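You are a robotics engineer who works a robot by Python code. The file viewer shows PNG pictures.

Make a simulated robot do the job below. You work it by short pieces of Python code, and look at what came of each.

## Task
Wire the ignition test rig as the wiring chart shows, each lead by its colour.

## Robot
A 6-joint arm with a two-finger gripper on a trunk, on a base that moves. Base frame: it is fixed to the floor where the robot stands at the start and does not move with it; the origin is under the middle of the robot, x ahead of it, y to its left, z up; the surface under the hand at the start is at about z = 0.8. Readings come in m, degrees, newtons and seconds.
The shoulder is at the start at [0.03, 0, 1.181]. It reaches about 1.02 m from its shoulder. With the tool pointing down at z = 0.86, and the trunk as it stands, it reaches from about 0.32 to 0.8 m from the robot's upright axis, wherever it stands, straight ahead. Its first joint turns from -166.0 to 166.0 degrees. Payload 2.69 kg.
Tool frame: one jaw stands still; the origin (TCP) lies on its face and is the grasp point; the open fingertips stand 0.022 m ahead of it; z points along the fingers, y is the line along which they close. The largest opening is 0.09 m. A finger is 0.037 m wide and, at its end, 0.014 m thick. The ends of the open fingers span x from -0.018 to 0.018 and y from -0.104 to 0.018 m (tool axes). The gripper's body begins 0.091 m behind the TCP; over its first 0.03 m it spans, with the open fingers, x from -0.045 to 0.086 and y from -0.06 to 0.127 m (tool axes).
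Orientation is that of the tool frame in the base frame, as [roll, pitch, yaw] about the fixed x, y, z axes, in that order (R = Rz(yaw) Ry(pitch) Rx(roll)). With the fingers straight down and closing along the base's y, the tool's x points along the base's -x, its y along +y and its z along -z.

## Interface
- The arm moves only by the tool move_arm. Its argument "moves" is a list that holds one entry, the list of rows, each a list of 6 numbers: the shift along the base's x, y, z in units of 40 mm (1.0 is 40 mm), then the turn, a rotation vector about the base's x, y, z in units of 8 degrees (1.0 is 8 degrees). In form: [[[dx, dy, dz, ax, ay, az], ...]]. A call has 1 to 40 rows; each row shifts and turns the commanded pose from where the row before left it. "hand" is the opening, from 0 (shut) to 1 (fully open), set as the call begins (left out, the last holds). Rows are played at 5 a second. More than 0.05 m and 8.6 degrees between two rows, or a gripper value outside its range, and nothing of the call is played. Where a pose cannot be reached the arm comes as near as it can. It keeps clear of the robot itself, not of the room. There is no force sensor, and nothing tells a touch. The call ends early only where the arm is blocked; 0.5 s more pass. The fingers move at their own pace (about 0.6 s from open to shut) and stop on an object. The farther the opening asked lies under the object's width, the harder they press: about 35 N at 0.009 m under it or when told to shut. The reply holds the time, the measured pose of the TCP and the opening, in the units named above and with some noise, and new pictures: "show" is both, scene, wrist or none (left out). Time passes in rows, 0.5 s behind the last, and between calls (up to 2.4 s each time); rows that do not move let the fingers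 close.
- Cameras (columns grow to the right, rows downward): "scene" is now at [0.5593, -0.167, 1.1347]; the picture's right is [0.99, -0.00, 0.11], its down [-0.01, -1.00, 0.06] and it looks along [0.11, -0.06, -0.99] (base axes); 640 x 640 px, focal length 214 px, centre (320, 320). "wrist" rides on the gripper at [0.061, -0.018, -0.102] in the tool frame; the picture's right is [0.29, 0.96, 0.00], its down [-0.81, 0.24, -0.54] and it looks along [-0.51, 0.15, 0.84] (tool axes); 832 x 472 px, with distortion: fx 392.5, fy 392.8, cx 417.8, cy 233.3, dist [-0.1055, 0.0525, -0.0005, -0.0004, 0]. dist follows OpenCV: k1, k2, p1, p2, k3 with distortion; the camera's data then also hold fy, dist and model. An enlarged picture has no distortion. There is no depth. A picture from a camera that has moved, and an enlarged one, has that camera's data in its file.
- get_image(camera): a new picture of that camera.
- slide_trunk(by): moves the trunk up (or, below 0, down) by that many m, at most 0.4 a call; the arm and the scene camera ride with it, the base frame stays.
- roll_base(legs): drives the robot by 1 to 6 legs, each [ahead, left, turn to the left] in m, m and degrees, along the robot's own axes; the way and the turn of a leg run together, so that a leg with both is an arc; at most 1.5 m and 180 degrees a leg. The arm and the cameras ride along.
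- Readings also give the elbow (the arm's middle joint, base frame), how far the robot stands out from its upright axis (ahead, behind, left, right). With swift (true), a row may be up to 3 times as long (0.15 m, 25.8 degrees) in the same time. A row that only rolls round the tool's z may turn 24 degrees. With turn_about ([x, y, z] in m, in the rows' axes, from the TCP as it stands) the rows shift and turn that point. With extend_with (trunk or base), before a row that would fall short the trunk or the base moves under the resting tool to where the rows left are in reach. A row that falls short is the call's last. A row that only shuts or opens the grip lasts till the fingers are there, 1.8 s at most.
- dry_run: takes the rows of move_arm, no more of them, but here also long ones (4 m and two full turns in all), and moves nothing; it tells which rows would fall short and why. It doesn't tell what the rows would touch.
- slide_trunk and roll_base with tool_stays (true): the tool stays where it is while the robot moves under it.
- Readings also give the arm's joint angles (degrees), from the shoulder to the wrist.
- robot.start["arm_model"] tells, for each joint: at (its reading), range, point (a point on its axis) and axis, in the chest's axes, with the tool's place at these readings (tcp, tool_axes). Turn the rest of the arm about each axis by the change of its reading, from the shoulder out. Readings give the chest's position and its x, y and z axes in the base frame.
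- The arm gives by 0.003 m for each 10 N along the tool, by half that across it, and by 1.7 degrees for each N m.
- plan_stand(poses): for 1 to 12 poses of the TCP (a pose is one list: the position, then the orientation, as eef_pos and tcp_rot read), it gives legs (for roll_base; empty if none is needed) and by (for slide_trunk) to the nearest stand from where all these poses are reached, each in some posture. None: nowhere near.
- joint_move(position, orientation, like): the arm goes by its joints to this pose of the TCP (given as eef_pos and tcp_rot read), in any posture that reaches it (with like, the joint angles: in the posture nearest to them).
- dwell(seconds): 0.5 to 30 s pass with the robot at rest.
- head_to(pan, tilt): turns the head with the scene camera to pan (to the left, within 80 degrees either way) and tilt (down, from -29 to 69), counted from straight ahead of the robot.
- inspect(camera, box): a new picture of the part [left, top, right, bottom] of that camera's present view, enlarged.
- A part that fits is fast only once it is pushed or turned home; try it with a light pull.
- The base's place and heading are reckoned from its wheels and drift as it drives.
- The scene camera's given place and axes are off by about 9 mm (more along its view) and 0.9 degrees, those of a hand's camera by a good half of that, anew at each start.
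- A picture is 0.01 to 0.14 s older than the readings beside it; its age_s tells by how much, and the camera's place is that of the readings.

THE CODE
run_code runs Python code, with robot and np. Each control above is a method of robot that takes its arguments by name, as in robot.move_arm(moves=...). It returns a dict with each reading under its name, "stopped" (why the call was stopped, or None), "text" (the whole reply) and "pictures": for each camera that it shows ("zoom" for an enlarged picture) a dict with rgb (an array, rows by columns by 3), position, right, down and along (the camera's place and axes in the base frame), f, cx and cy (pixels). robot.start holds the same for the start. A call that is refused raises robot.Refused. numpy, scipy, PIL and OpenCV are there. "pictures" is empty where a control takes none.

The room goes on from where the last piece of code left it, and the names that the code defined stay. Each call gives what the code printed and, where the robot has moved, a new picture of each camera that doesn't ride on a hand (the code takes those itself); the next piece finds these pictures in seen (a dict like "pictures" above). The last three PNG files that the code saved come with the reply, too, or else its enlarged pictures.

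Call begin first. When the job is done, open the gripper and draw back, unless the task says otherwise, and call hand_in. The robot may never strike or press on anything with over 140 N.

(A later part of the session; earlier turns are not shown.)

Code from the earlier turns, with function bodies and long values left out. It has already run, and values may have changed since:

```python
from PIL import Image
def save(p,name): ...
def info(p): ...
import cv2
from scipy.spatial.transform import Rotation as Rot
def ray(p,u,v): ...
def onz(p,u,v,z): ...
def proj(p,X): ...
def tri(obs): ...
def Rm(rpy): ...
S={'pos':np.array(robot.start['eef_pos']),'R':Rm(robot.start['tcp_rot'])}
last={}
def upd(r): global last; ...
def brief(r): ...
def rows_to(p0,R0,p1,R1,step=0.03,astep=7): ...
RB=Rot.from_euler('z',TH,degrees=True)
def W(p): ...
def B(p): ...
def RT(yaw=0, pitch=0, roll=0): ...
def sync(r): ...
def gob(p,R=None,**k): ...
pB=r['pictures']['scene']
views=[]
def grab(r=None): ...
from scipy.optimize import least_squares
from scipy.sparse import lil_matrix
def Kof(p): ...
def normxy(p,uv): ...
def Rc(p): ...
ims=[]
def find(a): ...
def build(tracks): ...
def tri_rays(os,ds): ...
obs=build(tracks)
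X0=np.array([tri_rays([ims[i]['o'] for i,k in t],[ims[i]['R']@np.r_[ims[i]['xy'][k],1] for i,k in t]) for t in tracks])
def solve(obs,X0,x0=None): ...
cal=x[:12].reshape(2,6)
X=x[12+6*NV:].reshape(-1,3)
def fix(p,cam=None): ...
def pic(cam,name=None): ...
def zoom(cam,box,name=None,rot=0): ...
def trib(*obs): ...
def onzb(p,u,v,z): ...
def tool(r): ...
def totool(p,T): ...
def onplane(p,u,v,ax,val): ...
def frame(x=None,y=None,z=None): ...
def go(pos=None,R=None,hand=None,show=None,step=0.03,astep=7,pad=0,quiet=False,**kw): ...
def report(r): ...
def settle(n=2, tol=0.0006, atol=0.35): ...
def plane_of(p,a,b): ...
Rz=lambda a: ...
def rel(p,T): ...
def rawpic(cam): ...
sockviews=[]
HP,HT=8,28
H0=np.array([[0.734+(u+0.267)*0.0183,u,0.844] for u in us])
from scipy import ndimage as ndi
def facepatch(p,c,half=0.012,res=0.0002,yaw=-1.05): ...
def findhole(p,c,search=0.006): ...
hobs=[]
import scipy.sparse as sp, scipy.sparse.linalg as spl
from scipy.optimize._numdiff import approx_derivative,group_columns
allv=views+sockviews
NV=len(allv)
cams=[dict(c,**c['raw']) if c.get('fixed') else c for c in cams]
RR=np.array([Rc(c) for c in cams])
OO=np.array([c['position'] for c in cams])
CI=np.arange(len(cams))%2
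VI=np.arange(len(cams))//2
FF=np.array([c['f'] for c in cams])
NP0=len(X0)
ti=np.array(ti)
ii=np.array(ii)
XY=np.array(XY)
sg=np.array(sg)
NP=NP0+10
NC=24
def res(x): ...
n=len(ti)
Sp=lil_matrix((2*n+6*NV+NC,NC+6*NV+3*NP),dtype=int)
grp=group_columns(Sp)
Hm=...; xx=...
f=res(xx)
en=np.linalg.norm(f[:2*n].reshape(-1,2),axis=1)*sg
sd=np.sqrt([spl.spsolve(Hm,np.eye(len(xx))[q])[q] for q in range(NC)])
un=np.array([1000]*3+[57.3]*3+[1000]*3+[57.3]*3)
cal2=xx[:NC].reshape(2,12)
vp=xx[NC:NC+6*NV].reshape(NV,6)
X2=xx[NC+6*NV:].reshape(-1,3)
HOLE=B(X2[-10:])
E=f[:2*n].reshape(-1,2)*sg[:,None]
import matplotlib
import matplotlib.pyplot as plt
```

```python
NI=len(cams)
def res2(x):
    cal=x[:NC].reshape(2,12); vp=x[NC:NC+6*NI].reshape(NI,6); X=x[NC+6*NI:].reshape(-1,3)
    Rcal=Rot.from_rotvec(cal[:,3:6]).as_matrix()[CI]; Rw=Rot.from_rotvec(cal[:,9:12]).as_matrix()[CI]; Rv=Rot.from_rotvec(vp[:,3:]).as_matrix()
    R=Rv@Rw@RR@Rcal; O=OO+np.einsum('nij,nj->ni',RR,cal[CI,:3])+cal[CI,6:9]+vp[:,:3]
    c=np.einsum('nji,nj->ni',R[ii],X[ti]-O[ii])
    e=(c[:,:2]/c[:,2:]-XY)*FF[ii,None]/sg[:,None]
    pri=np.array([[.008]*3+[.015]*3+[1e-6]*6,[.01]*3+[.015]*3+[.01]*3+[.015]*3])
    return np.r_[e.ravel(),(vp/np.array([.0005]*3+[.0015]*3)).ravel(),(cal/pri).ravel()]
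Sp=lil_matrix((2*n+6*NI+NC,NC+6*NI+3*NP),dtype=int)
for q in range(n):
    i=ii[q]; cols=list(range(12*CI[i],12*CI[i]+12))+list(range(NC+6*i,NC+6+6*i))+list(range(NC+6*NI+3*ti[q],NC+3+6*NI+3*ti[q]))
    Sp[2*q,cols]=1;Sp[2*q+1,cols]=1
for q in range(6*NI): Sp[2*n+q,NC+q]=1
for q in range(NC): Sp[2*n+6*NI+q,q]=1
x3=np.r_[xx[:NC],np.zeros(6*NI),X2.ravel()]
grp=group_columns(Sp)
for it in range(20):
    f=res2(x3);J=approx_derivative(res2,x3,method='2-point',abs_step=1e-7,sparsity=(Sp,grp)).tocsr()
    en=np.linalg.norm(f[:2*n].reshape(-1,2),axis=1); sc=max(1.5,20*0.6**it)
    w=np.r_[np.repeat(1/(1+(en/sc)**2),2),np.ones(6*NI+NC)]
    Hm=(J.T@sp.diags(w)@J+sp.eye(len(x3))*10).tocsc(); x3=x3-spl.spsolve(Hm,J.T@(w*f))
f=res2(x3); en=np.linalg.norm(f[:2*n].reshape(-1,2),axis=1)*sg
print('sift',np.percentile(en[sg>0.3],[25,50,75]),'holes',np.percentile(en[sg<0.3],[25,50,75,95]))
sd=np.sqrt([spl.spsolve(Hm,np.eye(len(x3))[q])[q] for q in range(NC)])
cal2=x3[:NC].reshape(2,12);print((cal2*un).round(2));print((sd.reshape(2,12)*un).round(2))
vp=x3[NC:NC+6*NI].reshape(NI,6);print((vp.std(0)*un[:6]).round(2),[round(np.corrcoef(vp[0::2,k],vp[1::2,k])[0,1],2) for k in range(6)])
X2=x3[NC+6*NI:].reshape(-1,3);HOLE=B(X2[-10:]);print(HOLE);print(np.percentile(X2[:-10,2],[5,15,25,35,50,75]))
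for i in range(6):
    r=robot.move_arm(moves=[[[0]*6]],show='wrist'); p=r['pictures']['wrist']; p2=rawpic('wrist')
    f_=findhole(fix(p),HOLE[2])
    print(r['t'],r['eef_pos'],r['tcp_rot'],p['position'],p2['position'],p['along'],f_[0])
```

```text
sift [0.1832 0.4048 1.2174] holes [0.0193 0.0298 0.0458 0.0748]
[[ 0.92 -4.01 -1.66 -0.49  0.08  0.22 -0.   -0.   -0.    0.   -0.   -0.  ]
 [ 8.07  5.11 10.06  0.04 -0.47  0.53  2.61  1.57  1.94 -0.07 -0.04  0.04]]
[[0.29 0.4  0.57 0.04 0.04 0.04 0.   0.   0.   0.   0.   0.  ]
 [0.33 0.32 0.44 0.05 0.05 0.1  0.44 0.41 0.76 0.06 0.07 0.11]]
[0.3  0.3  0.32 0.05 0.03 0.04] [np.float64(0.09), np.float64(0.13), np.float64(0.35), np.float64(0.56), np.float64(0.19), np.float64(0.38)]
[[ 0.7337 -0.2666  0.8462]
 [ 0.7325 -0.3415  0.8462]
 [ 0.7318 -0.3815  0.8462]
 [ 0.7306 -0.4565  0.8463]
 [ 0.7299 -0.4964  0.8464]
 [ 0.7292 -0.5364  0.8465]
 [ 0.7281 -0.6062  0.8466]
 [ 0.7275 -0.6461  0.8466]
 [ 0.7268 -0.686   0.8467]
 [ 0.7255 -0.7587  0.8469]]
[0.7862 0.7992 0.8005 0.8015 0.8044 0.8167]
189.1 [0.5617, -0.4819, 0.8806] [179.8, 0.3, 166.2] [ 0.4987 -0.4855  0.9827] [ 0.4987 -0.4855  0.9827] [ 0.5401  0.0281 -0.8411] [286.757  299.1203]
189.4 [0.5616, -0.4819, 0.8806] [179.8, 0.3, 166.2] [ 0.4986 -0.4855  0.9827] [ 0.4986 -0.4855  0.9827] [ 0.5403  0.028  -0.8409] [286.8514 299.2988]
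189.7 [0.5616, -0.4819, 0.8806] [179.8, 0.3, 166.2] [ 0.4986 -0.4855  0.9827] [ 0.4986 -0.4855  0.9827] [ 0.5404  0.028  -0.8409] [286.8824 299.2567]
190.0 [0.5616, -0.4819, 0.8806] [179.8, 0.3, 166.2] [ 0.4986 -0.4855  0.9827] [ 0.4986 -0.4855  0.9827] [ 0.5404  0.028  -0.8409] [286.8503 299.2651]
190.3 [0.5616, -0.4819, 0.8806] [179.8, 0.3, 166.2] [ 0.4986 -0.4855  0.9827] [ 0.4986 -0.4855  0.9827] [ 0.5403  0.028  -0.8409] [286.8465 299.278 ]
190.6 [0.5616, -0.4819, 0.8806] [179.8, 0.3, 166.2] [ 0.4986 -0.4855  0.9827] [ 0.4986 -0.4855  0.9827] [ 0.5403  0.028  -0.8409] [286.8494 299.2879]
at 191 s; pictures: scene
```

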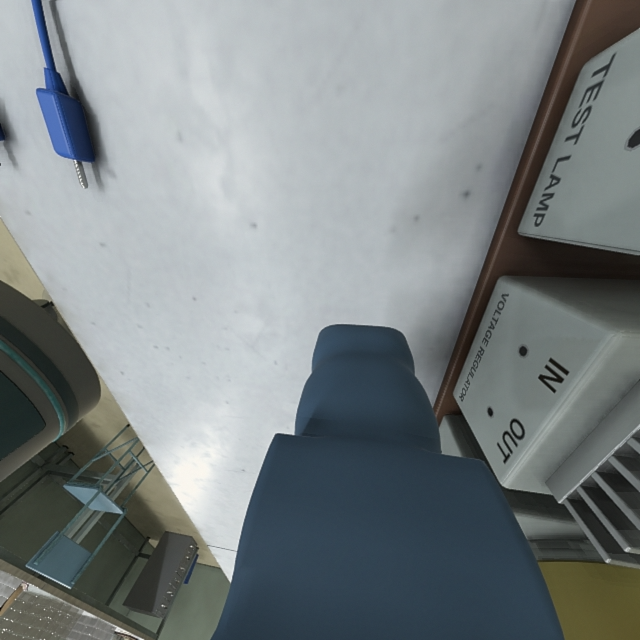

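```python
CAL={'wrist':cal2[0].copy(),'scene':cal2[1].copy()}
def fix(p,cam=None):
    if p.get('fixed'):
        if p.get('ver')==2: return p
        cam=p['cam']; p=dict(p,**p['raw'])
    if cam is None: cam='wrist' if p.get('dist') is not None else 'scene'
    c=CAL[cam];R=Rc(p);q=dict(p);q['raw']={k:p[k] for k in('position','right','down','along')}
    q['position']=np.array(p['position'])+R@c[:3]+c[6:9];R2=Rot.from_rotvec(c[9:12]).as_matrix()@R@Rot.from_rotvec(c[3:6]).as_matrix()
    q['right'],q['down'],q['along']=R2.T;q['fixed']=True;q['cam']=cam;q['ver']=2
    return q
RIGYAW=-0.955
def nudge(d,rv=(0,0,0),pad=1,**k):
    d=W(d); rv=W(rv)
    r=upd(robot.move_arm(moves=[[list(d/0.04)+list(rv/8)]+[[0]*6]*pad],**k))
    S['pos']=S['pos']+d; S['R']=Rot.from_rotvec(rv,degrees=True)*S['R']
    return r
def holeoff(hi):
    # true displacement of the tool, seen in the face plane, relative to the reference camera pose
    p=pic('wrist'); f_=findhole(p,HOLE[hi]); o,d=ray(pref,*f_[0]); o=B(o);d=B(d)
    P=o+d*(HOLE[hi][0]-o[0])/d[0]
    return -(P-HOLE[hi])[1:]*1000
pref=pic('wrist'); b0=holeoff(2); e0=B(last['eef_pos']); c0=B(S['pos'])
for d in [(0,.0005,0)]*5+[(0,-.0005,0)]*6+[(0,0,.0005)]*5+[(0,0,-.0005)]*7:
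    r=nudge(d,pad=2)
    print(((B(S['pos'])-c0)*1000).round(1),'read',((B(r['eef_pos'])-e0)*1000).round(1),'seen',(holeoff(2)-b0).round(2),r['tcp_rot'])
```

```text
[0.  0.5 0. ] read [ 0.  -0.1 -0.2] seen [-0.   -0.03] [179.8, 0.3, 166.2]
[-0.  1.  0.] read [ 0.  -0.1 -0.2] seen [-0.   -0.01] [179.8, 0.3, 166.2]
[-0.   1.5  0. ] read [ 0.5  0.2 -1.5] seen [ 0.75 -0.65] [179.8, 0.3, 166.2]
[-0.  2.  0.] read [ 0.4  0.2 -1.5] seen [ 0.58 -1.01] [179.8, 0.3, 166.2]
[-0.   2.5  0. ] read [ 0.9  0.1 -1. ] seen [ 1.35 -0.41] [179.8, 0.3, 166.2]
[-0.  2.  0.] read [ 0.9  0.  -1. ] seen [ 1.36 -0.44] [179.8, 0.3, 166.2]
[-0.   1.5  0. ] read [ 0.9  0.  -1. ] seen [ 1.35 -0.44] [179.8, 0.3, 166.2]
[-0.  1.  0.] read [ 0.9  0.  -1. ] seen [ 1.36 -0.44] [179.8, 0.3, 166.2]
[0.  0.5 0. ] read [ 0.8 -0.  -0.5] seen [ 0.18 -0.92] [179.8, 0.3, 166.2]
[0. 0. 0.] read [ 0.3 -1.5  0. ] seen [-1.1  -0.09] [179.8, 0.3, 166.2]
[ 0.  -0.5  0. ] read [ 0.2 -1.4  0. ] seen [-1.06 -0.13] [179.8, 0.3, 166.2]
[ 0.  -0.5  0.5] read [ 2.5 -1.7 -0.2] seen [-1.15  1.41] [179.8, 0.3, 166.2]
[ 0.  -0.5  1. ] read [ 2.5 -1.7 -0.2] seen [-1.14  1.47] [179.8, 0.3, 166.2]
[ 0.  -0.5  1.5] read [ 2.5 -1.9  2.2] seen [-1.28  2.08] [179.8, 0.3, 166.2]
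[ 0.  -0.5  2. ] read [ 2.5 -1.8  2.1] seen [-1.35  2.  ] [179.8, 0.3, 166.2]
[ 0.  -0.5  2.5] read [ 2.5 -2.1  2.7] seen [-1.57  2.53] [179.8, 0.3, 166.2]
[ 0.  -0.5  2. ] read [ 2.5 -2.   2.7] seen [-1.54  2.54] [179.8, 0.3, 166.2]
[ 0.  -0.5  1.5] read [ 2.4 -1.4  1.7] seen [-0.75  1.35] [179.8, 0.3, 166.2]
[ 0.  -0.5  1. ] read [-0.2 -1.2  0.6] seen [-1.38  0.08] [179.8, 0.3, 166.2]
[ 0.  -0.5  0.5] read [-0.2 -1.4  0.1] seen [-1.59 -0.38] [179.8, 0.3, 166.2]
[ 0.  -0.5  0. ] read [ 1.  -0.8 -0.2] seen [-0.76 -0.92] [179.8, 0.3, 166.2]
[ 0.  -0.5 -0.5] read [ 0.  -2.8 -0.8] seen [-1.19 -1.8 ] [179.8, 0.3, 166.2]
[ 0.  -0.5 -1. ] read [ 0.5 -2.2 -2.9] seen [-1.31 -1.34] [179.8, 0.3, 166.2]
at 207 s; pictures: scene
```

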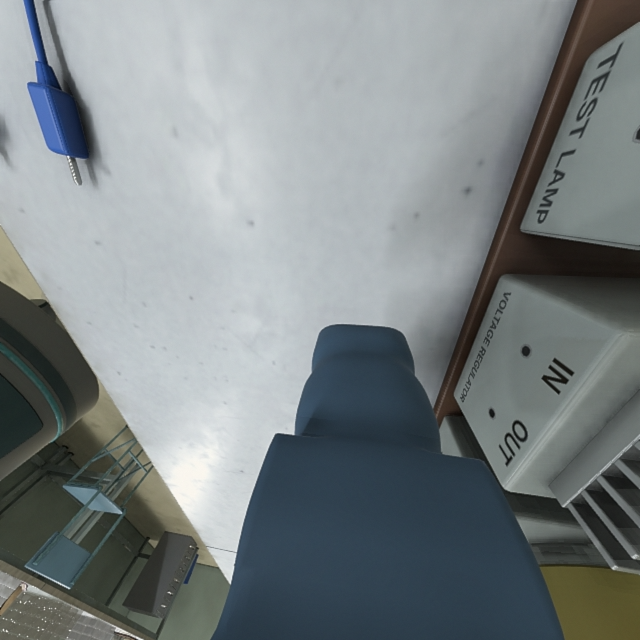

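```python
print(onzb(pB,205,412,0.806),onzb(pB,232,416,0.806))
gob([0.6,-0.3,0.93],RT(-30),quiet=True)
gob([0.515,-0.235,0.875],RT(-95),hand=0.5,pad=2)
wb=pic('wrist','w.png'); sb=pic('scene')
```

```text
[ 0.4453 -0.2314  0.806 ] [ 0.502  -0.2397  0.806 ]
t 211.2 B [ 0.5145 -0.2349  0.8746] grip 0.0443 J [-31.1, 39.7, 0.0, 109.1, -0.3, 31.0, 127.0] err mm [-0.5  0.1 -0.4] deg [-0.11 -0.09 -0.4 ]
at 211 s; pictures: scene, w.png
```

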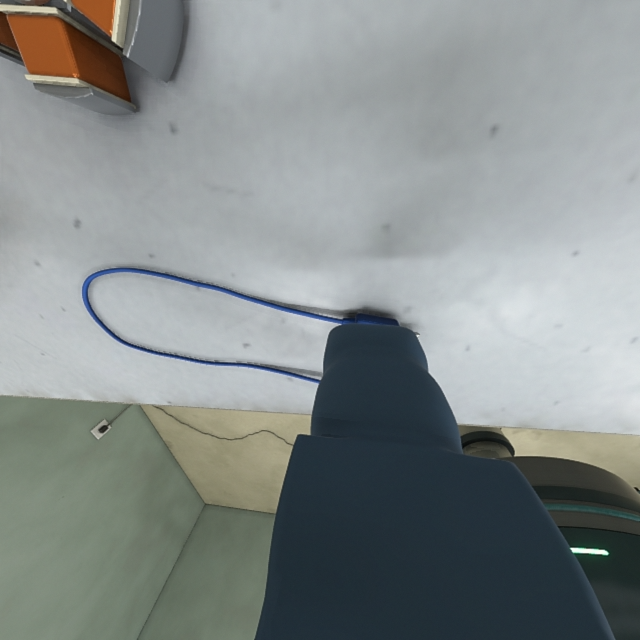

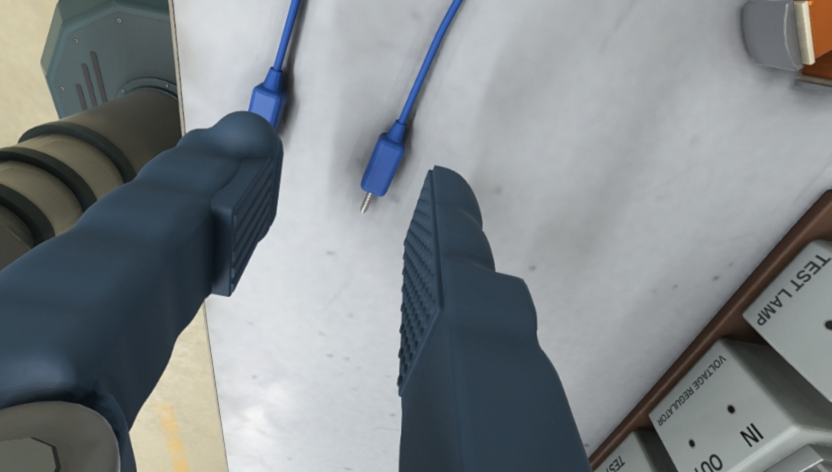

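```python
def zoomat(cam,Pb,half,name=None,p=None):
    if p is None: p=pic(cam)
    u,v=proj(p,W(Pb)); Hh,Ww=p['rgb'].shape[:2]; hw=half*Ww/Hh
    u=np.clip(u,hw,Ww-hw);v=np.clip(v,half,Hh-half)
    return zoom(cam,[round(u-hw),round(v-half),round(u+hw),round(v+half)],name)
z1=zoomat('wrist',[0.502,-0.238,0.806],55,'a.png')
gob([0.47,-0.235,0.875],RT(-95),pad=2)
z2=zoomat('scene',[0.502,-0.238,0.806],60,'b.png')
gob([0.50,-0.275,0.86],RT(0),pad=2)
z3=zoomat('wrist',[0.502,-0.238,0.806],55,'c.png')
```

```text
t 212.1 B [ 0.4696 -0.2344  0.8747] grip 0.0443 J [-34.0, 36.7, 0.0, 116.2, -0.4, 26.9, 129.9] err mm [-0.4  0.6 -0.3] deg [-0.22 -0.18 -0.3 ]
t 215.3 B [ 0.4982 -0.2755  0.8592] grip 0.0443 J [-27.9, 38.8, 0.0, 115.3, 0.4, 25.7, 27.9] err mm [-1.8 -0.5 -0.8] deg [ 0.2 -0.  -0.1]
at 215 s; pictures: scene, a.png, b.png, c.png
```

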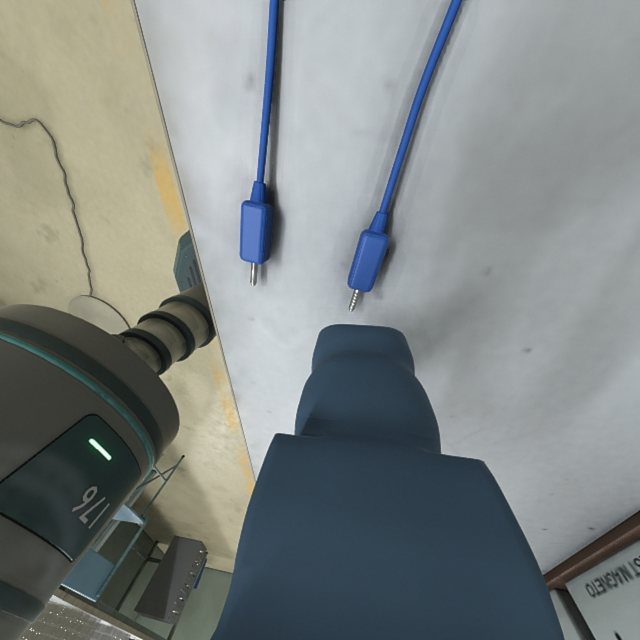

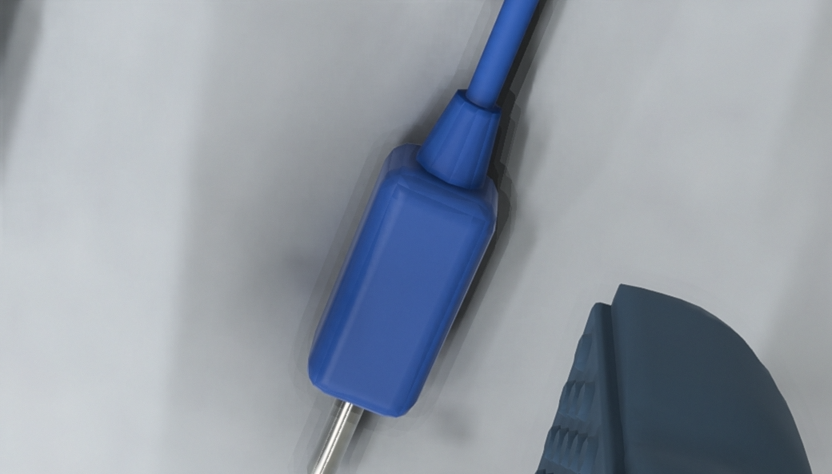

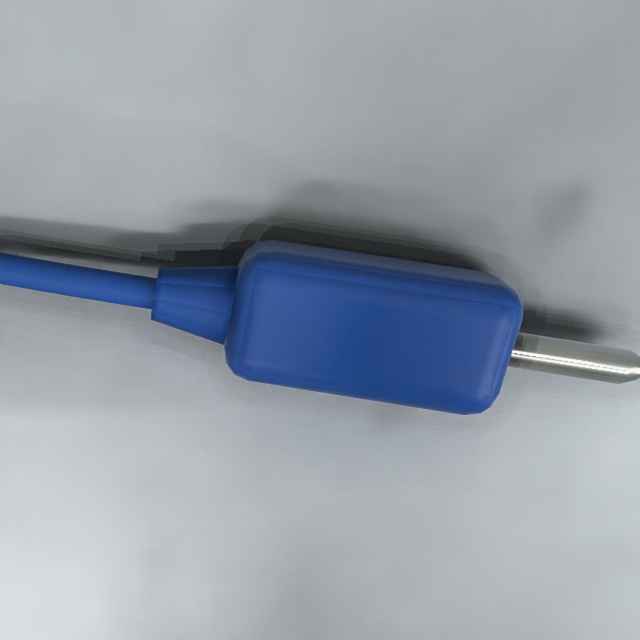

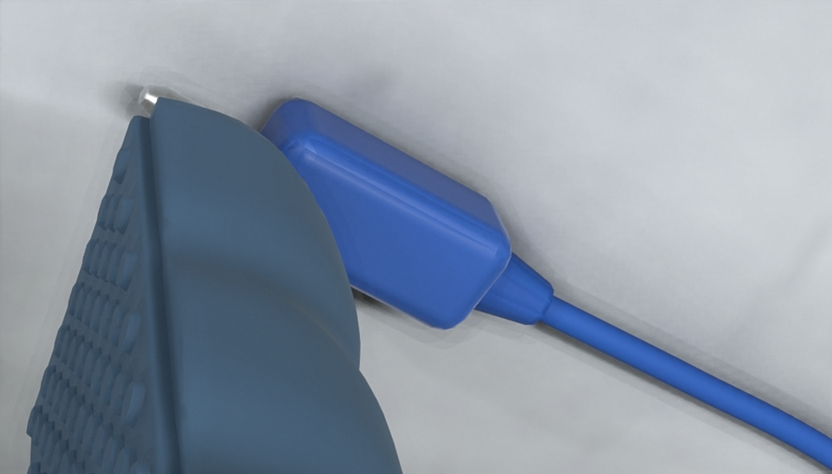

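```python
z4=zoomat('scene',[0.499,-0.243,0.806],55,'b.png')
def sdf_body(Q,dim):
    a,b,c,r,Lb,r1,r2=dim
    q=np.abs(Q)-np.array([a-r,b-r,c-r])
    d1=np.linalg.norm(np.maximum(q,0),axis=-1)+np.minimum(q.max(-1),0)-r
    s=-Q[...,0]-a; rad=np.hypot(Q[...,1],Q[...,2])
    e1=rad-(r1+(r2-r1)*np.clip(s/Lb,0,1)); e2=np.maximum(s-Lb,-s-0.002)
    d2=np.hypot(np.maximum(e1,0),np.maximum(e2,0))+np.minimum(np.maximum(e1,e2),0)
    return np.minimum(d1,d2)
def rays(p,uv):
    xy=normxy(p,uv); d=np.c_[xy,np.ones(len(xy))]@Rc(p).T; return B(p['position']),B(d/np.linalg.norm(d,axis=1)[:,None])
def raymin(o,d,c,Rp,fn):
    t0=(c-o)@d.T; ts=t0[:,None]+np.linspace(-0.03,0.03,121)
    Q=Rp.inv().apply((o+d[:,None]*ts[...,None]-c).reshape(-1,3)).reshape(len(d),-1,3)
    return fn(Q).min(1)
data=[]
for z in (z1,z2,z3,z4):
    im=cv2.GaussianBlur(z['rgb'],(0,0),1).astype(float)
    m=((im[...,2]-im[...,0])>45)&(im[...,2]>1.45*im[...,1])
    fing=((im[...,2]-im[...,0])>15)&~ndi.binary_dilation(m,iterations=4)
    fing=ndi.binary_dilation(ndi.binary_opening(fing,iterations=4),iterations=12)
    m=ndi.binary_fill_holes(m)
    cs=max(cv2.findContours(m.astype(np.uint8),cv2.RETR_EXTERNAL,cv2.CHAIN_APPROX_NONE)[0],key=len)[::4,0]
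    cs=cs[~fing[cs[:,1],cs[:,0]]]
    o,d=rays(z,cs+0.5); P=o+d*((0.807-o[2])/d[:,2])[:,None]
    k=P[:,1]<-0.2165
    data.append((o,d[k]))
def rs(v):
    Rp=Rot.from_euler('z',v[3]);out=[]
    for i,(o,d) in enumerate(data):
        out.append(raymin(o+v[11+3*i:14+3*i],d,v[:3],Rp,lambda Q:sdf_body(Q,v[4:11]))/0.0002)
    return np.concatenate(out+[v[11:]/0.0004*5])
v0=np.r_[0.502,-0.239,0.807,np.radians(-98),0.015,0.007,0.006,0.002,0.01,0.004,0.003,np.zeros(12)]
so=least_squares(rs,v0,loss='soft_l1',x_scale=np.r_[[.001]*3,.02,[.001]*19],diff_step=None)
v=so.x;print(v[:3],np.degrees(v[3]),v[4:11]*1000,v[11:]*1000,np.percentile(np.abs(so.fun),[50,90])*0.2)
```

```text
[ 0.5007 -0.2431  0.8065] -102.88752049633271 [13.6957  6.1     6.2728  2.4058 13.7862  4.0354  0.9936] [ 0.0056  0.0243 -0.0065 -0.0202 -0.5916  0.043   0.5383 -0.0001  0.016
 -0.1116  0.079  -0.0581] [0.062  0.3234]
at 215 s; pictures: b.png
```

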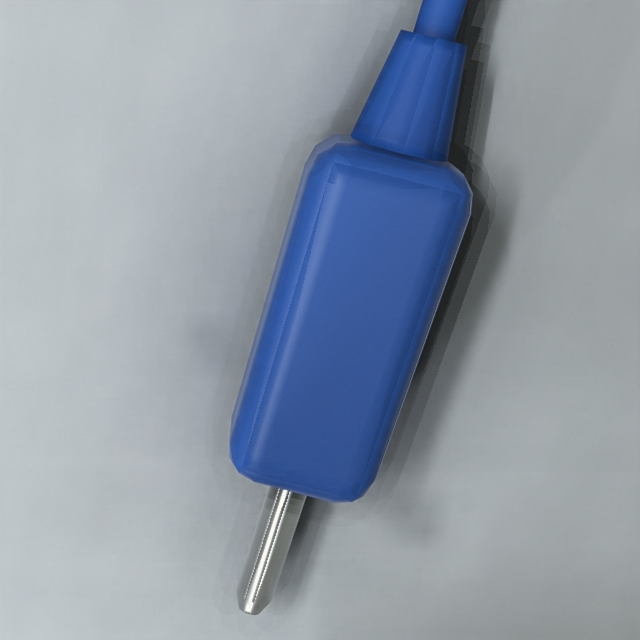

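```python
Rp=Rot.from_euler('z',v[3]);c=v[:3]
for nm,z,uv in [('tip',z4,(251,612)),('pinL',z4,(252,555)),('pinR',z4,(290,555)),('shoulderL',z4,(238,598)),('bootL',z4,(402,32)),('bootR',z4,(466,45)),('boot0L',z4,(352,138)),('boot0R',z4,(448,160)),('cabL',z4,(418,15)),('cabR',z4,(463,15)),('boot',z2,(156,294)),('tip',z3,(143,94))]:
    print(nm,(Rp.inv().apply(onzb(z,*uv,0.8065)-c)*1000).round(1))
```

```text
tip [28.   0.2 -0. ]
pinL [22.3 -1.3 -0. ]
pinR [21.4  2.1 -0. ]
shoulderL [27.  -1.4 -0. ]
bootL [-22.2  -2.3  -0. ]
bootR [-22.4   2.6  -0. ]
boot0L [-14.2  -3.6  -0. ]
boot0R [-14.3   4.2  -0. ]
cabL [-23.5  -1.5  -0. ]
cabR [-24.2   1.7  -0. ]
boot [-22.8   0.1  -0. ]
tip [28.1 -0.6 -0. ]
at 215 s; pictures: none, as the robot has not moved
```

```python
gob([0.55,-0.40,0.90],RT(0),hand=0.135,pad=3)
Tq=tool(last)
za=zoom('wrist',[250,120,550,340],'a.png')
robot.head_to(pan=-25,tilt=30); pa=pic('scene'); 
robot.head_to(pan=30,tilt=30); pb_=pic('scene')
robot.head_to(pan=HP,tilt=HT)
Image.fromarray(np.hstack([pa['rgb'][300:640,0:320],pb_['rgb'][300:640,320:640]])).resize((1280,680),Image.BICUBIC).point(lambda v:min(255,v*1.6)).save('b.png')
print(info(za))
```

```text
t 217.0 B [ 0.5474 -0.401   0.8999] grip 0.0119 J [-12.0, 34.2, 0.0, 115.0, 0.3, 30.6, 12.1] err mm [-2.6 -1.  -0.1] deg [ 0.2  0.1 -0.1]
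{'position': [0.372, -0.5199, 1.0016], 'right': [-0.0536, 0.9985, 0.0063], 'down': [0.8396, 0.0417, 0.5416], 'along': [0.5406, 0.0343, -0.8406], 'f': 824.6, 'cx': 454.9, 'cy': 243.7, 'age_s': 0.102, 'raw': {'position': array([ 0.3763, -0.5206,  1.0023]), 'right': array([-0.0561,  0.9984,  0.003 ]), 'down': array([0.8439, 0.0458, 0.5345]), 'along': array([ 0.5335,  0.0325, -0.8451])}, 'fixed': True, 'cam': 'wrist', 'ver': 2}
at 221 s; pictures: scene, a.png, b.png
```

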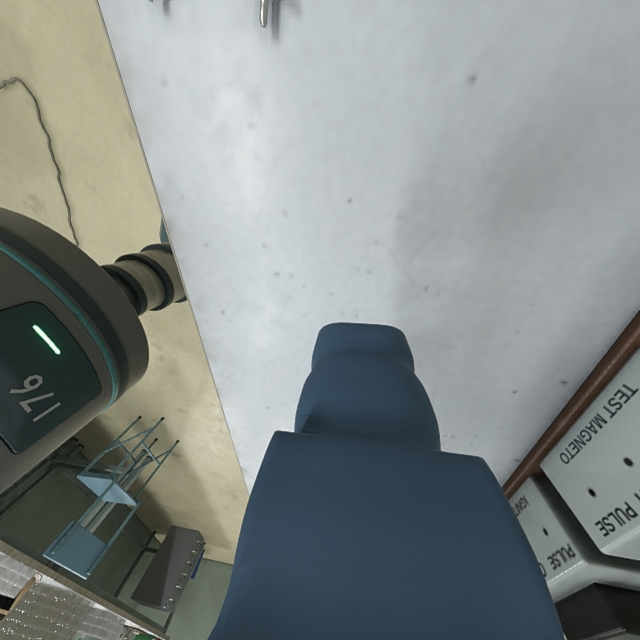

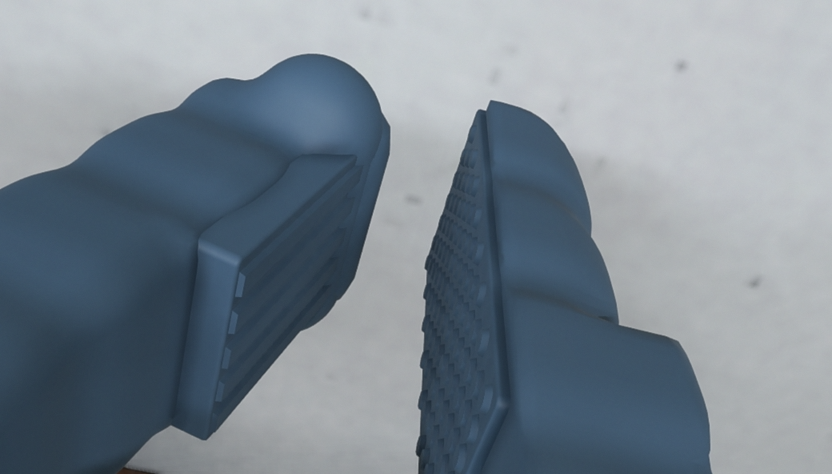

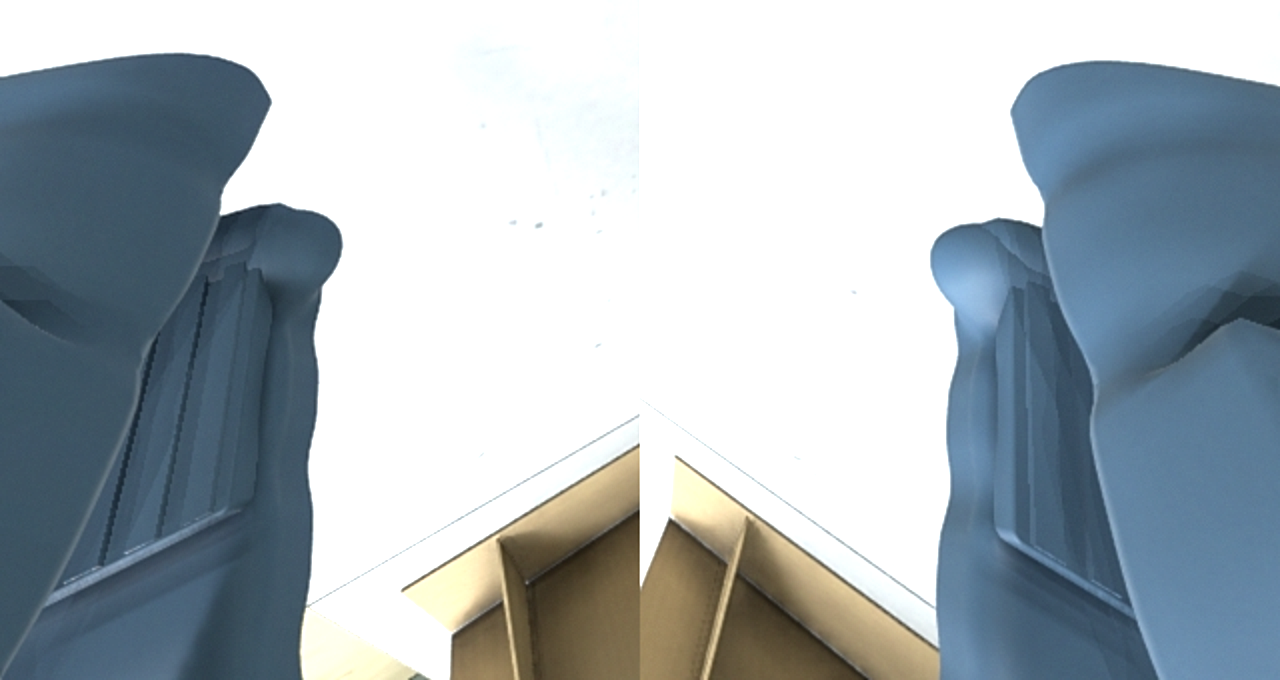

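```python
zt,at,bt=totool(za,Tq),totool(pa,Tq),totool(pb_,Tq)
print('mov tip near',tri([(zt,390,126),(bt,500,409.5)]))
print('mov tip far',tri([(zt,355,277),(at,139,402)]))
print('pad root near',tri([(zt,240,260),(bt,502.5,567.5)]))
print('pad root far',tri([(zt,207,438),(at,120,555)]))
print('pad tip near',tri([(zt,356,156),(bt,509,444)]))
print('fixed tip near',tri([(zt,491,101),(bt,506,355)]))
print('fixed pad tip near',onplane(zt,479,111,1,0), 'far',onplane(zt,425,265,1,0))
```

```text
mov tip near (array([ 0.0151, -0.0128,  0.0068]), [0.0003, 0.0003])
mov tip far (array([-0.0145, -0.0125,  0.0084]), [0.0011, 0.0011])
pad root near (array([ 0.0147, -0.0257, -0.0326]), [0.0001, 0.0001])
pad root far (array([-0.0138, -0.0263, -0.0317]), [0.0009, 0.0009])
pad tip near (array([ 0.0132, -0.0166, -0.0028]), [0.0005, 0.0005])
fixed tip near (array([0.0174, 0.002 , 0.0196]), [0.0002, 0.0002])
fixed pad tip near [0.0174 0.     0.0149] far [-0.0137  0.      0.017 ]
at 221 s; pictures: none, as the robot has not moved
```

```python
print('bulb c',tri([(zt,312,125),(bt,487.5,432.5)]))
gob([0.55,-0.40,0.87],RT(0),pad=1,quiet=True)
JV={}
for h in (0.135,0.25,0.45):
    r=go(hand=h,pad=4,quiet=True); Tq=tool(r); L=[totool(zoom('wrist',[150,90,520,340]),Tq)]
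    for pan,tilt in [(-30,22),(35,22)]:
        robot.head_to(pan=pan,tilt=tilt)
        L.append(totool(zoom('scene',[20,330,260,570] if pan<0 else [380,330,620,570]),Tq))
    JV[r['grip_width']]=L
robot.head_to(pan=HP,tilt=HT)
print(JV.keys())
rows=[np.hstack([np.array(Image.fromarray(L[0]['rgb']).resize((int(L[0]['rgb'].shape[1]*480/L[0]['rgb'].shape[0]),480)))]+[np.array(Image.fromarray(q['rgb']).resize((480,480))) for q in L[1:]]) for L in JV.values()]
Image.fromarray(np.vstack(rows)).point(lambda v:min(255,v*1.4)).save('a.png')
```

```text
bulb c (array([ 0.0148, -0.0233,  0.0038]), [0.0013, 0.0013])
dict_keys([0.0119, 0.0223, 0.0406])
at 238 s; pictures: scene, a.png
```

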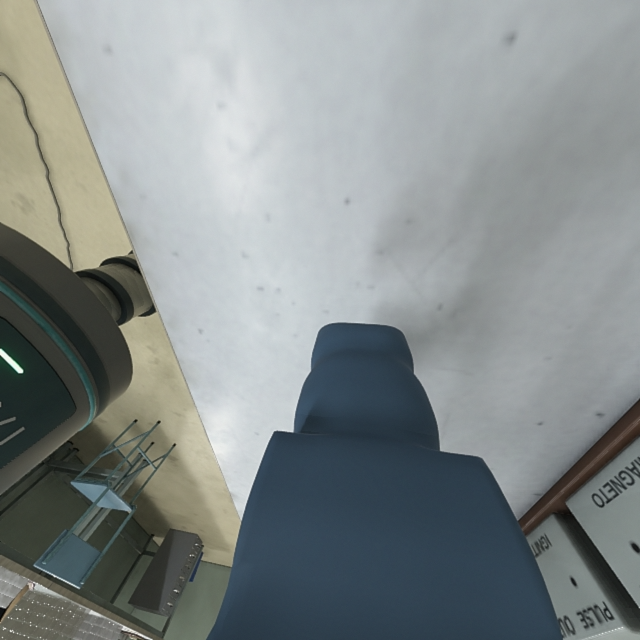

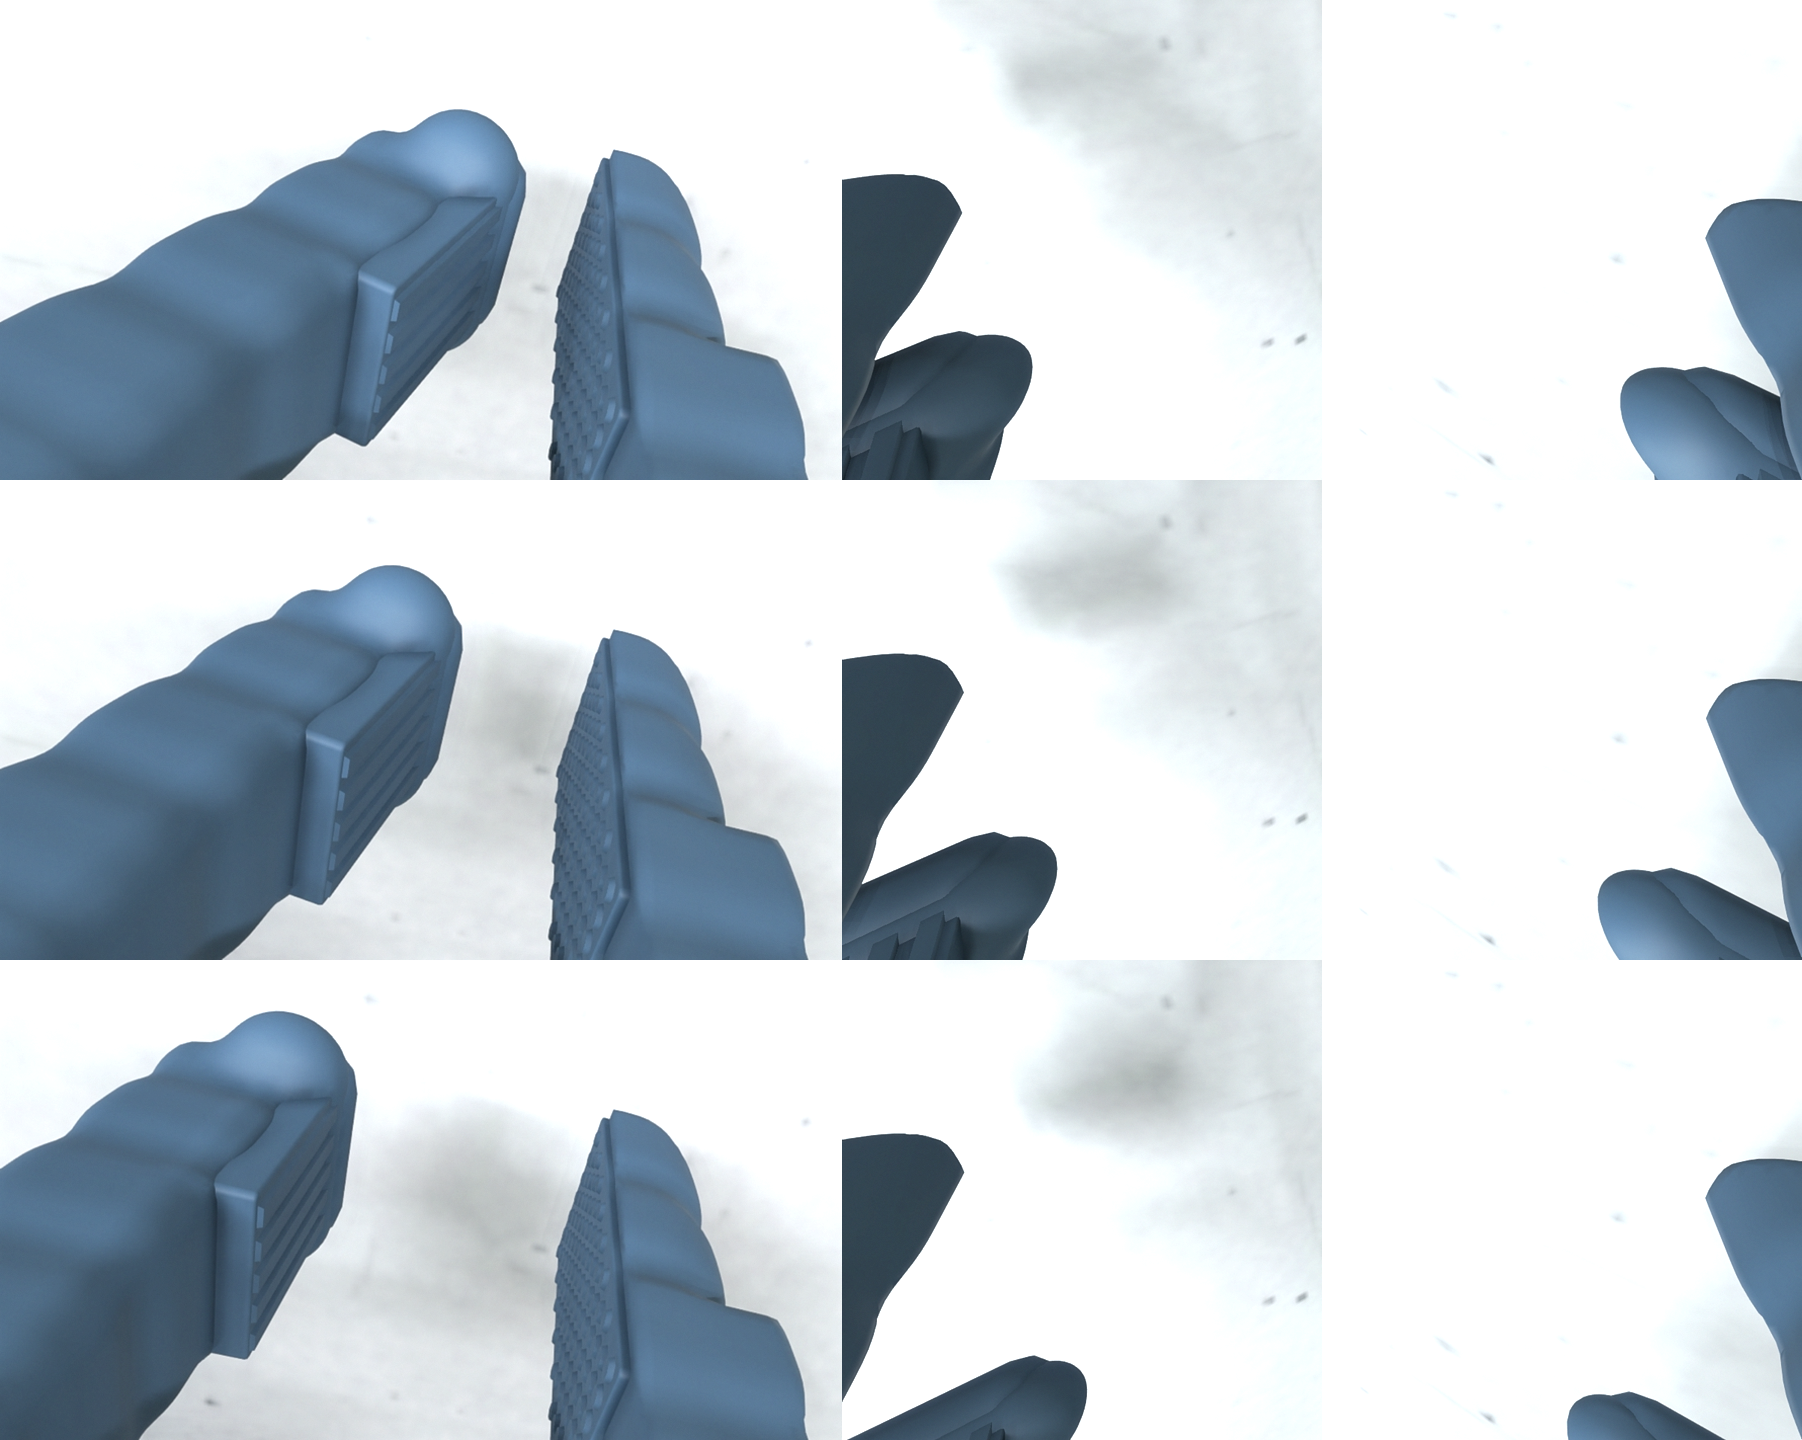

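```python
regs={0.0119:[(415,100,515,165),(985-842,325,1040-842,410),(1612-1322,360,1675-1322,460)],
      0.0223:[(345,555-480,450,612-480),(1015-842,830-480,1065-842,915-480),(1590-1322,862-480,1645-1322,945-480)],
      0.0406:[(232,1002-960,342,1058-960),(1052-842,1355-960,1095-842,1425-960),(1560-1322,1388-960,1607-1322,1436-960)]}
ridge={0.0119:[(525,174),(960-842,331),(1703-1322,367)],0.0223:[(461,627-480),(994-842,832-480),(1671-1322,868-480)],0.0406:[(354,1072-960),(1034-842,1356-960),(1629-1322,1392-960)]}
for g,L in JV.items():
    dat=[]
    for k,(q,rg) in enumerate(zip(L,regs[g])):
        s=q['rgb'].shape[0]/480; im=q['rgb'].astype(float)
        m=((im[...,2]-im[...,0])/im.sum(2)>0.07)
        cs=np.vstack([c[:,0] for c in cv2.findContours(m.astype(np.uint8),cv2.RETR_LIST,cv2.CHAIN_APPROX_NONE)[0] if len(c)>100])+0.5
        x0,y0,x1,y1=np.array(rg)*s; cs=cs[(cs[:,0]>x0)&(cs[:,0]<x1)&(cs[:,1]>y0)&(cs[:,1]<y1)]
        dat.append((q['position'],np.array([ray(q,*c)[1] for c in cs[::2]]),[1,-1,1][k]))
    def rs(v):
        return np.concatenate([np.linalg.norm(np.cross(d,np.array([s*v[0],v[1],v[2]])-o),axis=1)-v[3] for o,d,s in dat])*1000
    so=least_squares(rs,[0.013,-0.02,0.004,0.009],x_scale=0.001)
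    s0=L[0]['rgb'].shape[0]/480;s1=L[2]['rgb'].shape[0]/480
    print(g,so.x*1000,np.abs(so.fun).mean(),'ridge',tri([(L[0],*(np.array(ridge[g][0])*s0)),(L[2],*(np.array(ridge[g][2])*s1))]))
L=JV[0.0119];s0=L[0]['rgb'].shape[0]/480
print('fixed',tri([(L[0],614*s0,150*s0),(L[2],(1706-1322)*s1,238*s1)]))
```

```text
0.0119 [ 14.2897 -23.6102   4.4917   8.4235] 0.2604286811126548 ridge (array([ 0.0149, -0.0133,  0.0084]), [0.0006, 0.0006])
0.0223 [ 14.1425 -34.5385   6.9464   8.4978] 0.28132265323990696 ridge (array([ 0.0149, -0.0245,  0.0117]), [0.0004, 0.0004])
0.0406 [ 13.4532 -52.5973   7.8428   9.0994] 0.28543050534022496 ridge (array([ 0.0148, -0.0435,  0.014 ]), [0.0004, 0.0004])
fixed (array([0.0175, 0.0016, 0.02  ]), [0.0004, 0.0004])
at 238 s; pictures: none, as the robot has not moved
```

```python
PA,PB_,PR=0.0137,0.0062,0.0024; TIP=0.0281
def _parts():
    dirs=np.array([[np.cos(a)*np.cos(b),np.sin(a)*np.cos(b),np.sin(b)] for a in np.radians(np.arange(5,360,10)) for b in np.radians(np.arange(-85,90,10))])
    box=dirs*PR+np.sign(dirs)*np.array([PA-PR,PB_-PR,PB_-PR])
    ring=lambda x,r: np.array([[x,r*np.cos(a),r*np.sin(a)] for a in np.radians(np.arange(0,360,10))])
    return [box,np.vstack([ring(-PA,0.0039),ring(-0.0225,0.0025)]),np.vstack([ring(PA,0.00175),ring(TIP-0.0014,0.00175),ring(TIP,0.0007)])]
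PARTS=_parts()
def hulls(p,c,Rp):
    out=[]
    for Pm in PARTS:
        uv=proj(p,W(Rp.apply(Pm)+c)); h=cv2.convexHull(uv.astype(np.float32),returnPoints=False)[:,0]; out.append((uv[h],Pm[h]))
    return out
def overlay(p,c,Rp,col=(255,0,255),im=None):
    im=p['rgb'].copy() if im is None else im
    for uv,_ in hulls(p,c,Rp): cv2.polylines(im,[np.round((uv-0.5)*16).astype(np.int32)],True,col,1,cv2.LINE_AA,4)
    return im
def sil(p,c,Rp,parts=(0,1,2),ds=5):
    hs=hulls(p,c,Rp);Q=[];N=[];K=[]
    for k in parts:
        uv,Pm=hs[k];uv=np.vstack([uv,uv[:1]]);Pm=np.vstack([Pm,Pm[:1]]);L=np.r_[0,np.cumsum(np.linalg.norm(np.diff(uv,axis=0),axis=1))];cen=uv.mean(0)
        for s in np.arange(0,L[-1],ds):
            i=min(np.searchsorted(L,s,'right')-1,len(L)-2);t=(s-L[i])/(L[i+1]-L[i]+1e-9);q=uv[i]*(1-t)+uv[i+1]*t
            if any(cv2.pointPolygonTest(hs[j][0].astype(np.float32),(float(q[0]),float(q[1])),True)>-4 for j in range(3) if j!=k): continue
            e=uv[i+1]-uv[i];n=np.array([e[1],-e[0]])/np.linalg.norm(e);n*=np.sign(n@(q-cen))
            Q.append(Pm[i]*(1-t)+Pm[i+1]*t);N.append(n);K.append(k)
    return np.array(Q),np.array(N),np.array(K)
def like(rgb,col):
    im=cv2.GaussianBlur(rgb,(0,0),1).astype(np.float32)+3;r,g,b=im[...,0],im[...,1],im[...,2];s=r+g+b
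    if col=='blue': return np.clip(((b-g)/s-0.11)/0.08,0,1)
    if col=='red': return np.clip(((r-g)/s-0.06)/0.2,0,1)
    if col=='green': return np.clip(((g-np.maximum(r,b))/s-0.03)/0.1,0,1)
    if col=='yellow': return np.clip(((g-b)/s-0.06)/0.18,0,1)
    if col=='white': return np.clip(((r-b)/s+0.012)/0.024,0,1)*np.clip((s/3-70)/40,0,1)
def fingermask(rgb):
    im=cv2.GaussianBlur(rgb,(0,0),1.5).astype(np.float32)+3;r,g,b=im[...,0],im[...,1],im[...,2];s=r+g+b
    m=((b-r)/s>0.09)&((b-g)/s<0.135)&(b>g)
    return ndi.binary_dilation(ndi.binary_opening(m,iterations=4),iterations=7)
def fitplug(ps,c,Rp,col,dof='bench',rng=(30,15,8,5,4),fm=True):
    LK=[like(p['rgb'],col) for p in ps];FM=[fingermask(p['rgb']) if fm else np.zeros(p['rgb'].shape[:2],bool) for p in ps];c=np.array(c,float)
    for s in rng:
        M=[]
        for p,lk,fmk in zip(ps,LK,FM):
            Q,N,K=sil(p,c,Rp,(0,1));uv=proj(p,W(Rp.apply(Q)+c));t=np.arange(-s-4,s+4.1,0.5)
            XY=uv[:,None]+N[:,None]*t[None,:,None]-0.5
            pr=ndi.map_coordinates(lk,[XY[...,1],XY[...,0]],order=1,cval=np.nan)
            gsc=ndi.correlate1d(np.nan_to_num(pr,nan=0.5),np.r_[np.ones(6),0,-np.ones(6)]/6,axis=1,mode='nearest')
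            gsc=gsc*(1-0.2*np.abs(t)/s);j=gsc.argmax(1);ar=np.arange(len(j));tg=uv+N*t[j][:,None]
            ok=(gsc[ar,j]>0.3)&np.isfinite(pr[ar,j])&(ndi.map_coordinates(fmk.astype(float),[tg[:,1],tg[:,0]],order=0,cval=1)<0.5)
            M.append((p,Q[ok],N[ok],tg[ok]))
        def ap(v):
            if dof=='bench': return c+[v[0],v[1],0],Rot.from_rotvec([0,0,v[2]])*Rp
            return c+v[:3],Rot.from_rotvec(v[3:])*Rp
        def rs(v):
            c2,R2=ap(v)
            return np.concatenate([((proj(p,W(R2.apply(Q)+c2)).reshape(-1,2)-tg)*N).sum(1) for p,Q,N,tg in M if len(Q)]+[v/(np.array([.003,.003,.2]) if dof=='bench' else np.array([.002]*3+[.1]*3))])
        so=least_squares(rs,np.zeros(3 if dof=='bench' else 6),loss='cauchy',f_scale=max(1.2,s/4),x_scale=[.001,.001,.03] if dof=='bench' else [.001]*3+[.03]*3)
        c,Rp=ap(so.x)
    print('fit',c.round(4),'rpy',Rp.as_euler('xyz',degrees=True).round(1),'n',[len(m[1]) for m in M],'med px',np.median(np.abs(so.fun)).round(2))
    return c,Rp
LEAN=17
def grasp_pose(c,yaw,h=0.0206,gap=0.0025,xo=-0.0065,lean=None):
    # pin along tool -x; returns TCP (bench frame) and orientation
    lean=LEAN if lean is None else lean
    Rt=RT(yaw,0,lean); Rb=RB.inv()*Rt; x,y,z=Rb.as_matrix().T
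    assert y[2]>0
    hdir=np.array([y[0],y[1],0]);hdir/=np.linalg.norm(hdir);th=np.radians(lean)
    dep=h-0.0063; yy=-((PB_-PR)*(np.cos(th)+np.sin(th))+PR)-gap
    zz=(dep+yy*np.sin(th))/np.cos(th)
    return np.array([c[0],c[1],0.8063])-(xo*x+yy*y+zz*z),Rt
cb=np.array([0.5007,-0.2431,0.8064]);yb=-102.9
P,Rg=grasp_pose(cb,yb); print(P,(RB.inv()*Rg).as_matrix().round(2))
zt_=B(Rg.apply([0,0,1]))
gob([0.53,-0.28,0.89],RT(-50),hand=0.21,quiet=True)
gob(P-zt_*0.03,Rg,pad=2); settle()
z=zoomat('wrist',cb,70)
cb2,Rb2=fitplug([z],cb,Rz(yb),'blue')
Image.fromarray(overlay(z,cb2,Rb2)).save('a.png')
```

```text
[ 0.5077 -0.238   0.8206] [[ 0.22  0.93  0.28]
 [ 0.97 -0.21 -0.07]
 [ 0.    0.29 -0.96]]
STOPPED t: 241.9
eef_pos: [0.4327, -0.3525, 0.8537]
tcp_rot: [165.5, 1.0, 70.2]
grip_width: 0.0186
joint angles: [-35.9, 38.8, 0.0, 119.3, -42.0, 15.6, 172.4]
elbow: [0.21, -0.4008, 1.4206]
out of reach, approached as far as the arm can: row 8 (row 8: joint 6 at its end (1 is at the shoulder); short by 0.009 m and 7.0 degrees)
joints allow a turn about the tool's z of: [0.0, -340.0]
trunk travel left (down, up): [-0.197, 0.343]
robot x, y, heading: [-0.0802, -0.4971, -13.1]
stands out: [0.545, 0.27, 0.356, 0.27]
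chest position: [-0.0764, -0.4996, 1.1278]
chest axes: [[0.9739, -0.2271, -0.0027], [0.2271, 0.9739, -0.0017], [0.003, 0.0011, 1.0]]
head pan, tilt: [8.0, 28.1]
Traceback (most recent call last):
  File "code49", line 75, in <module>
    gob(P-zt_*0.03,Rg,pad=2); settle()
    ~~~^^^^^^^^^^^^^^^^^^^^^
  File "code10", line 13, in gob
    def gob(p,R=None,**k): return go(W(p),R,**k)
                                  ~~^^^^^^^^^^^^
  File "code21", line 14, in go
    raise RuntimeError('move stopped')
RuntimeError: move stopped
at 242 s; pictures: scene
```

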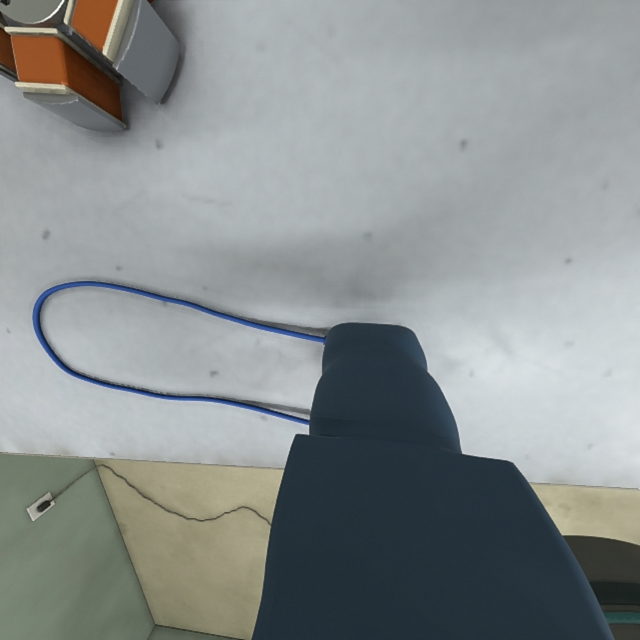

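```python
gob([0.50,-0.24,0.87],RT(-85,0,8),pad=1,astep=3)
r=robot.slide_trunk(by=-0.17,tool_stays=True); sync(r); report(r)
def dry(*way):
    rows=[];p_,R_=S['pos'],S['R']
    for P,Rr in way:
        rows+=rows_to(p_,R_,W(P),Rr,0.1,15);p_,R_=W(P),Rr
    t=robot.dry_run(moves=[rows])['text']
    if 'every row' not in t: print(t)
    return 'every row' in t
if dry((P-zt_*0.03,Rg),(P,Rg)):
    gob(P-zt_*0.03,Rg,pad=2,astep=4); settle()
    z=zoomat('wrist',cb,70)
    cb2,Rb2=fitplug([z],cb,Rz(yb),'blue')
    Image.fromarray(overlay(z,cb2,Rb2)).save('a.png')
```

```text
t 243.5 B [ 0.4989 -0.2405  0.871 ] grip 0.0186 J [-33.4, 36.9, 0.0, 117.3, -12.6, 19.1, 130.6] err mm [-1.1 -0.5  1. ] deg [-0.3  -0.03 -0.1 ]
t 246.5 B [ 0.4985 -0.2411  0.8714] grip 0.0186 J [-33.4, 18.9, 0.0, 113.0, -6.2, 41.2, 123.4] err mm [0. 0. 0.] deg [0. 0. 0.]
t 248.8 B [ 0.4998 -0.2347  0.8479] grip 0.0186 J [-37.9, 20.1, 0.0, 117.0, -23.5, 34.1, 159.1] err mm [ 0.6  1.4 -1.4] deg [0.04 0.2  0.6 ]
t 249.8 B [ 0.5004 -0.2362  0.8494] grip 0.0186 J [-37.9, 19.8, 0.0, 117.5, -24.2, 33.8, 160.6] err mm [ 1.2 -0.1  0.1] deg [ 0.25 -0.26 -0.3 ]
fit [ 0.5009 -0.2435  0.8064] rpy [   0.     0.  -102.9] n [125] med px 0.03
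at 250 s; pictures: scene, a.png
```

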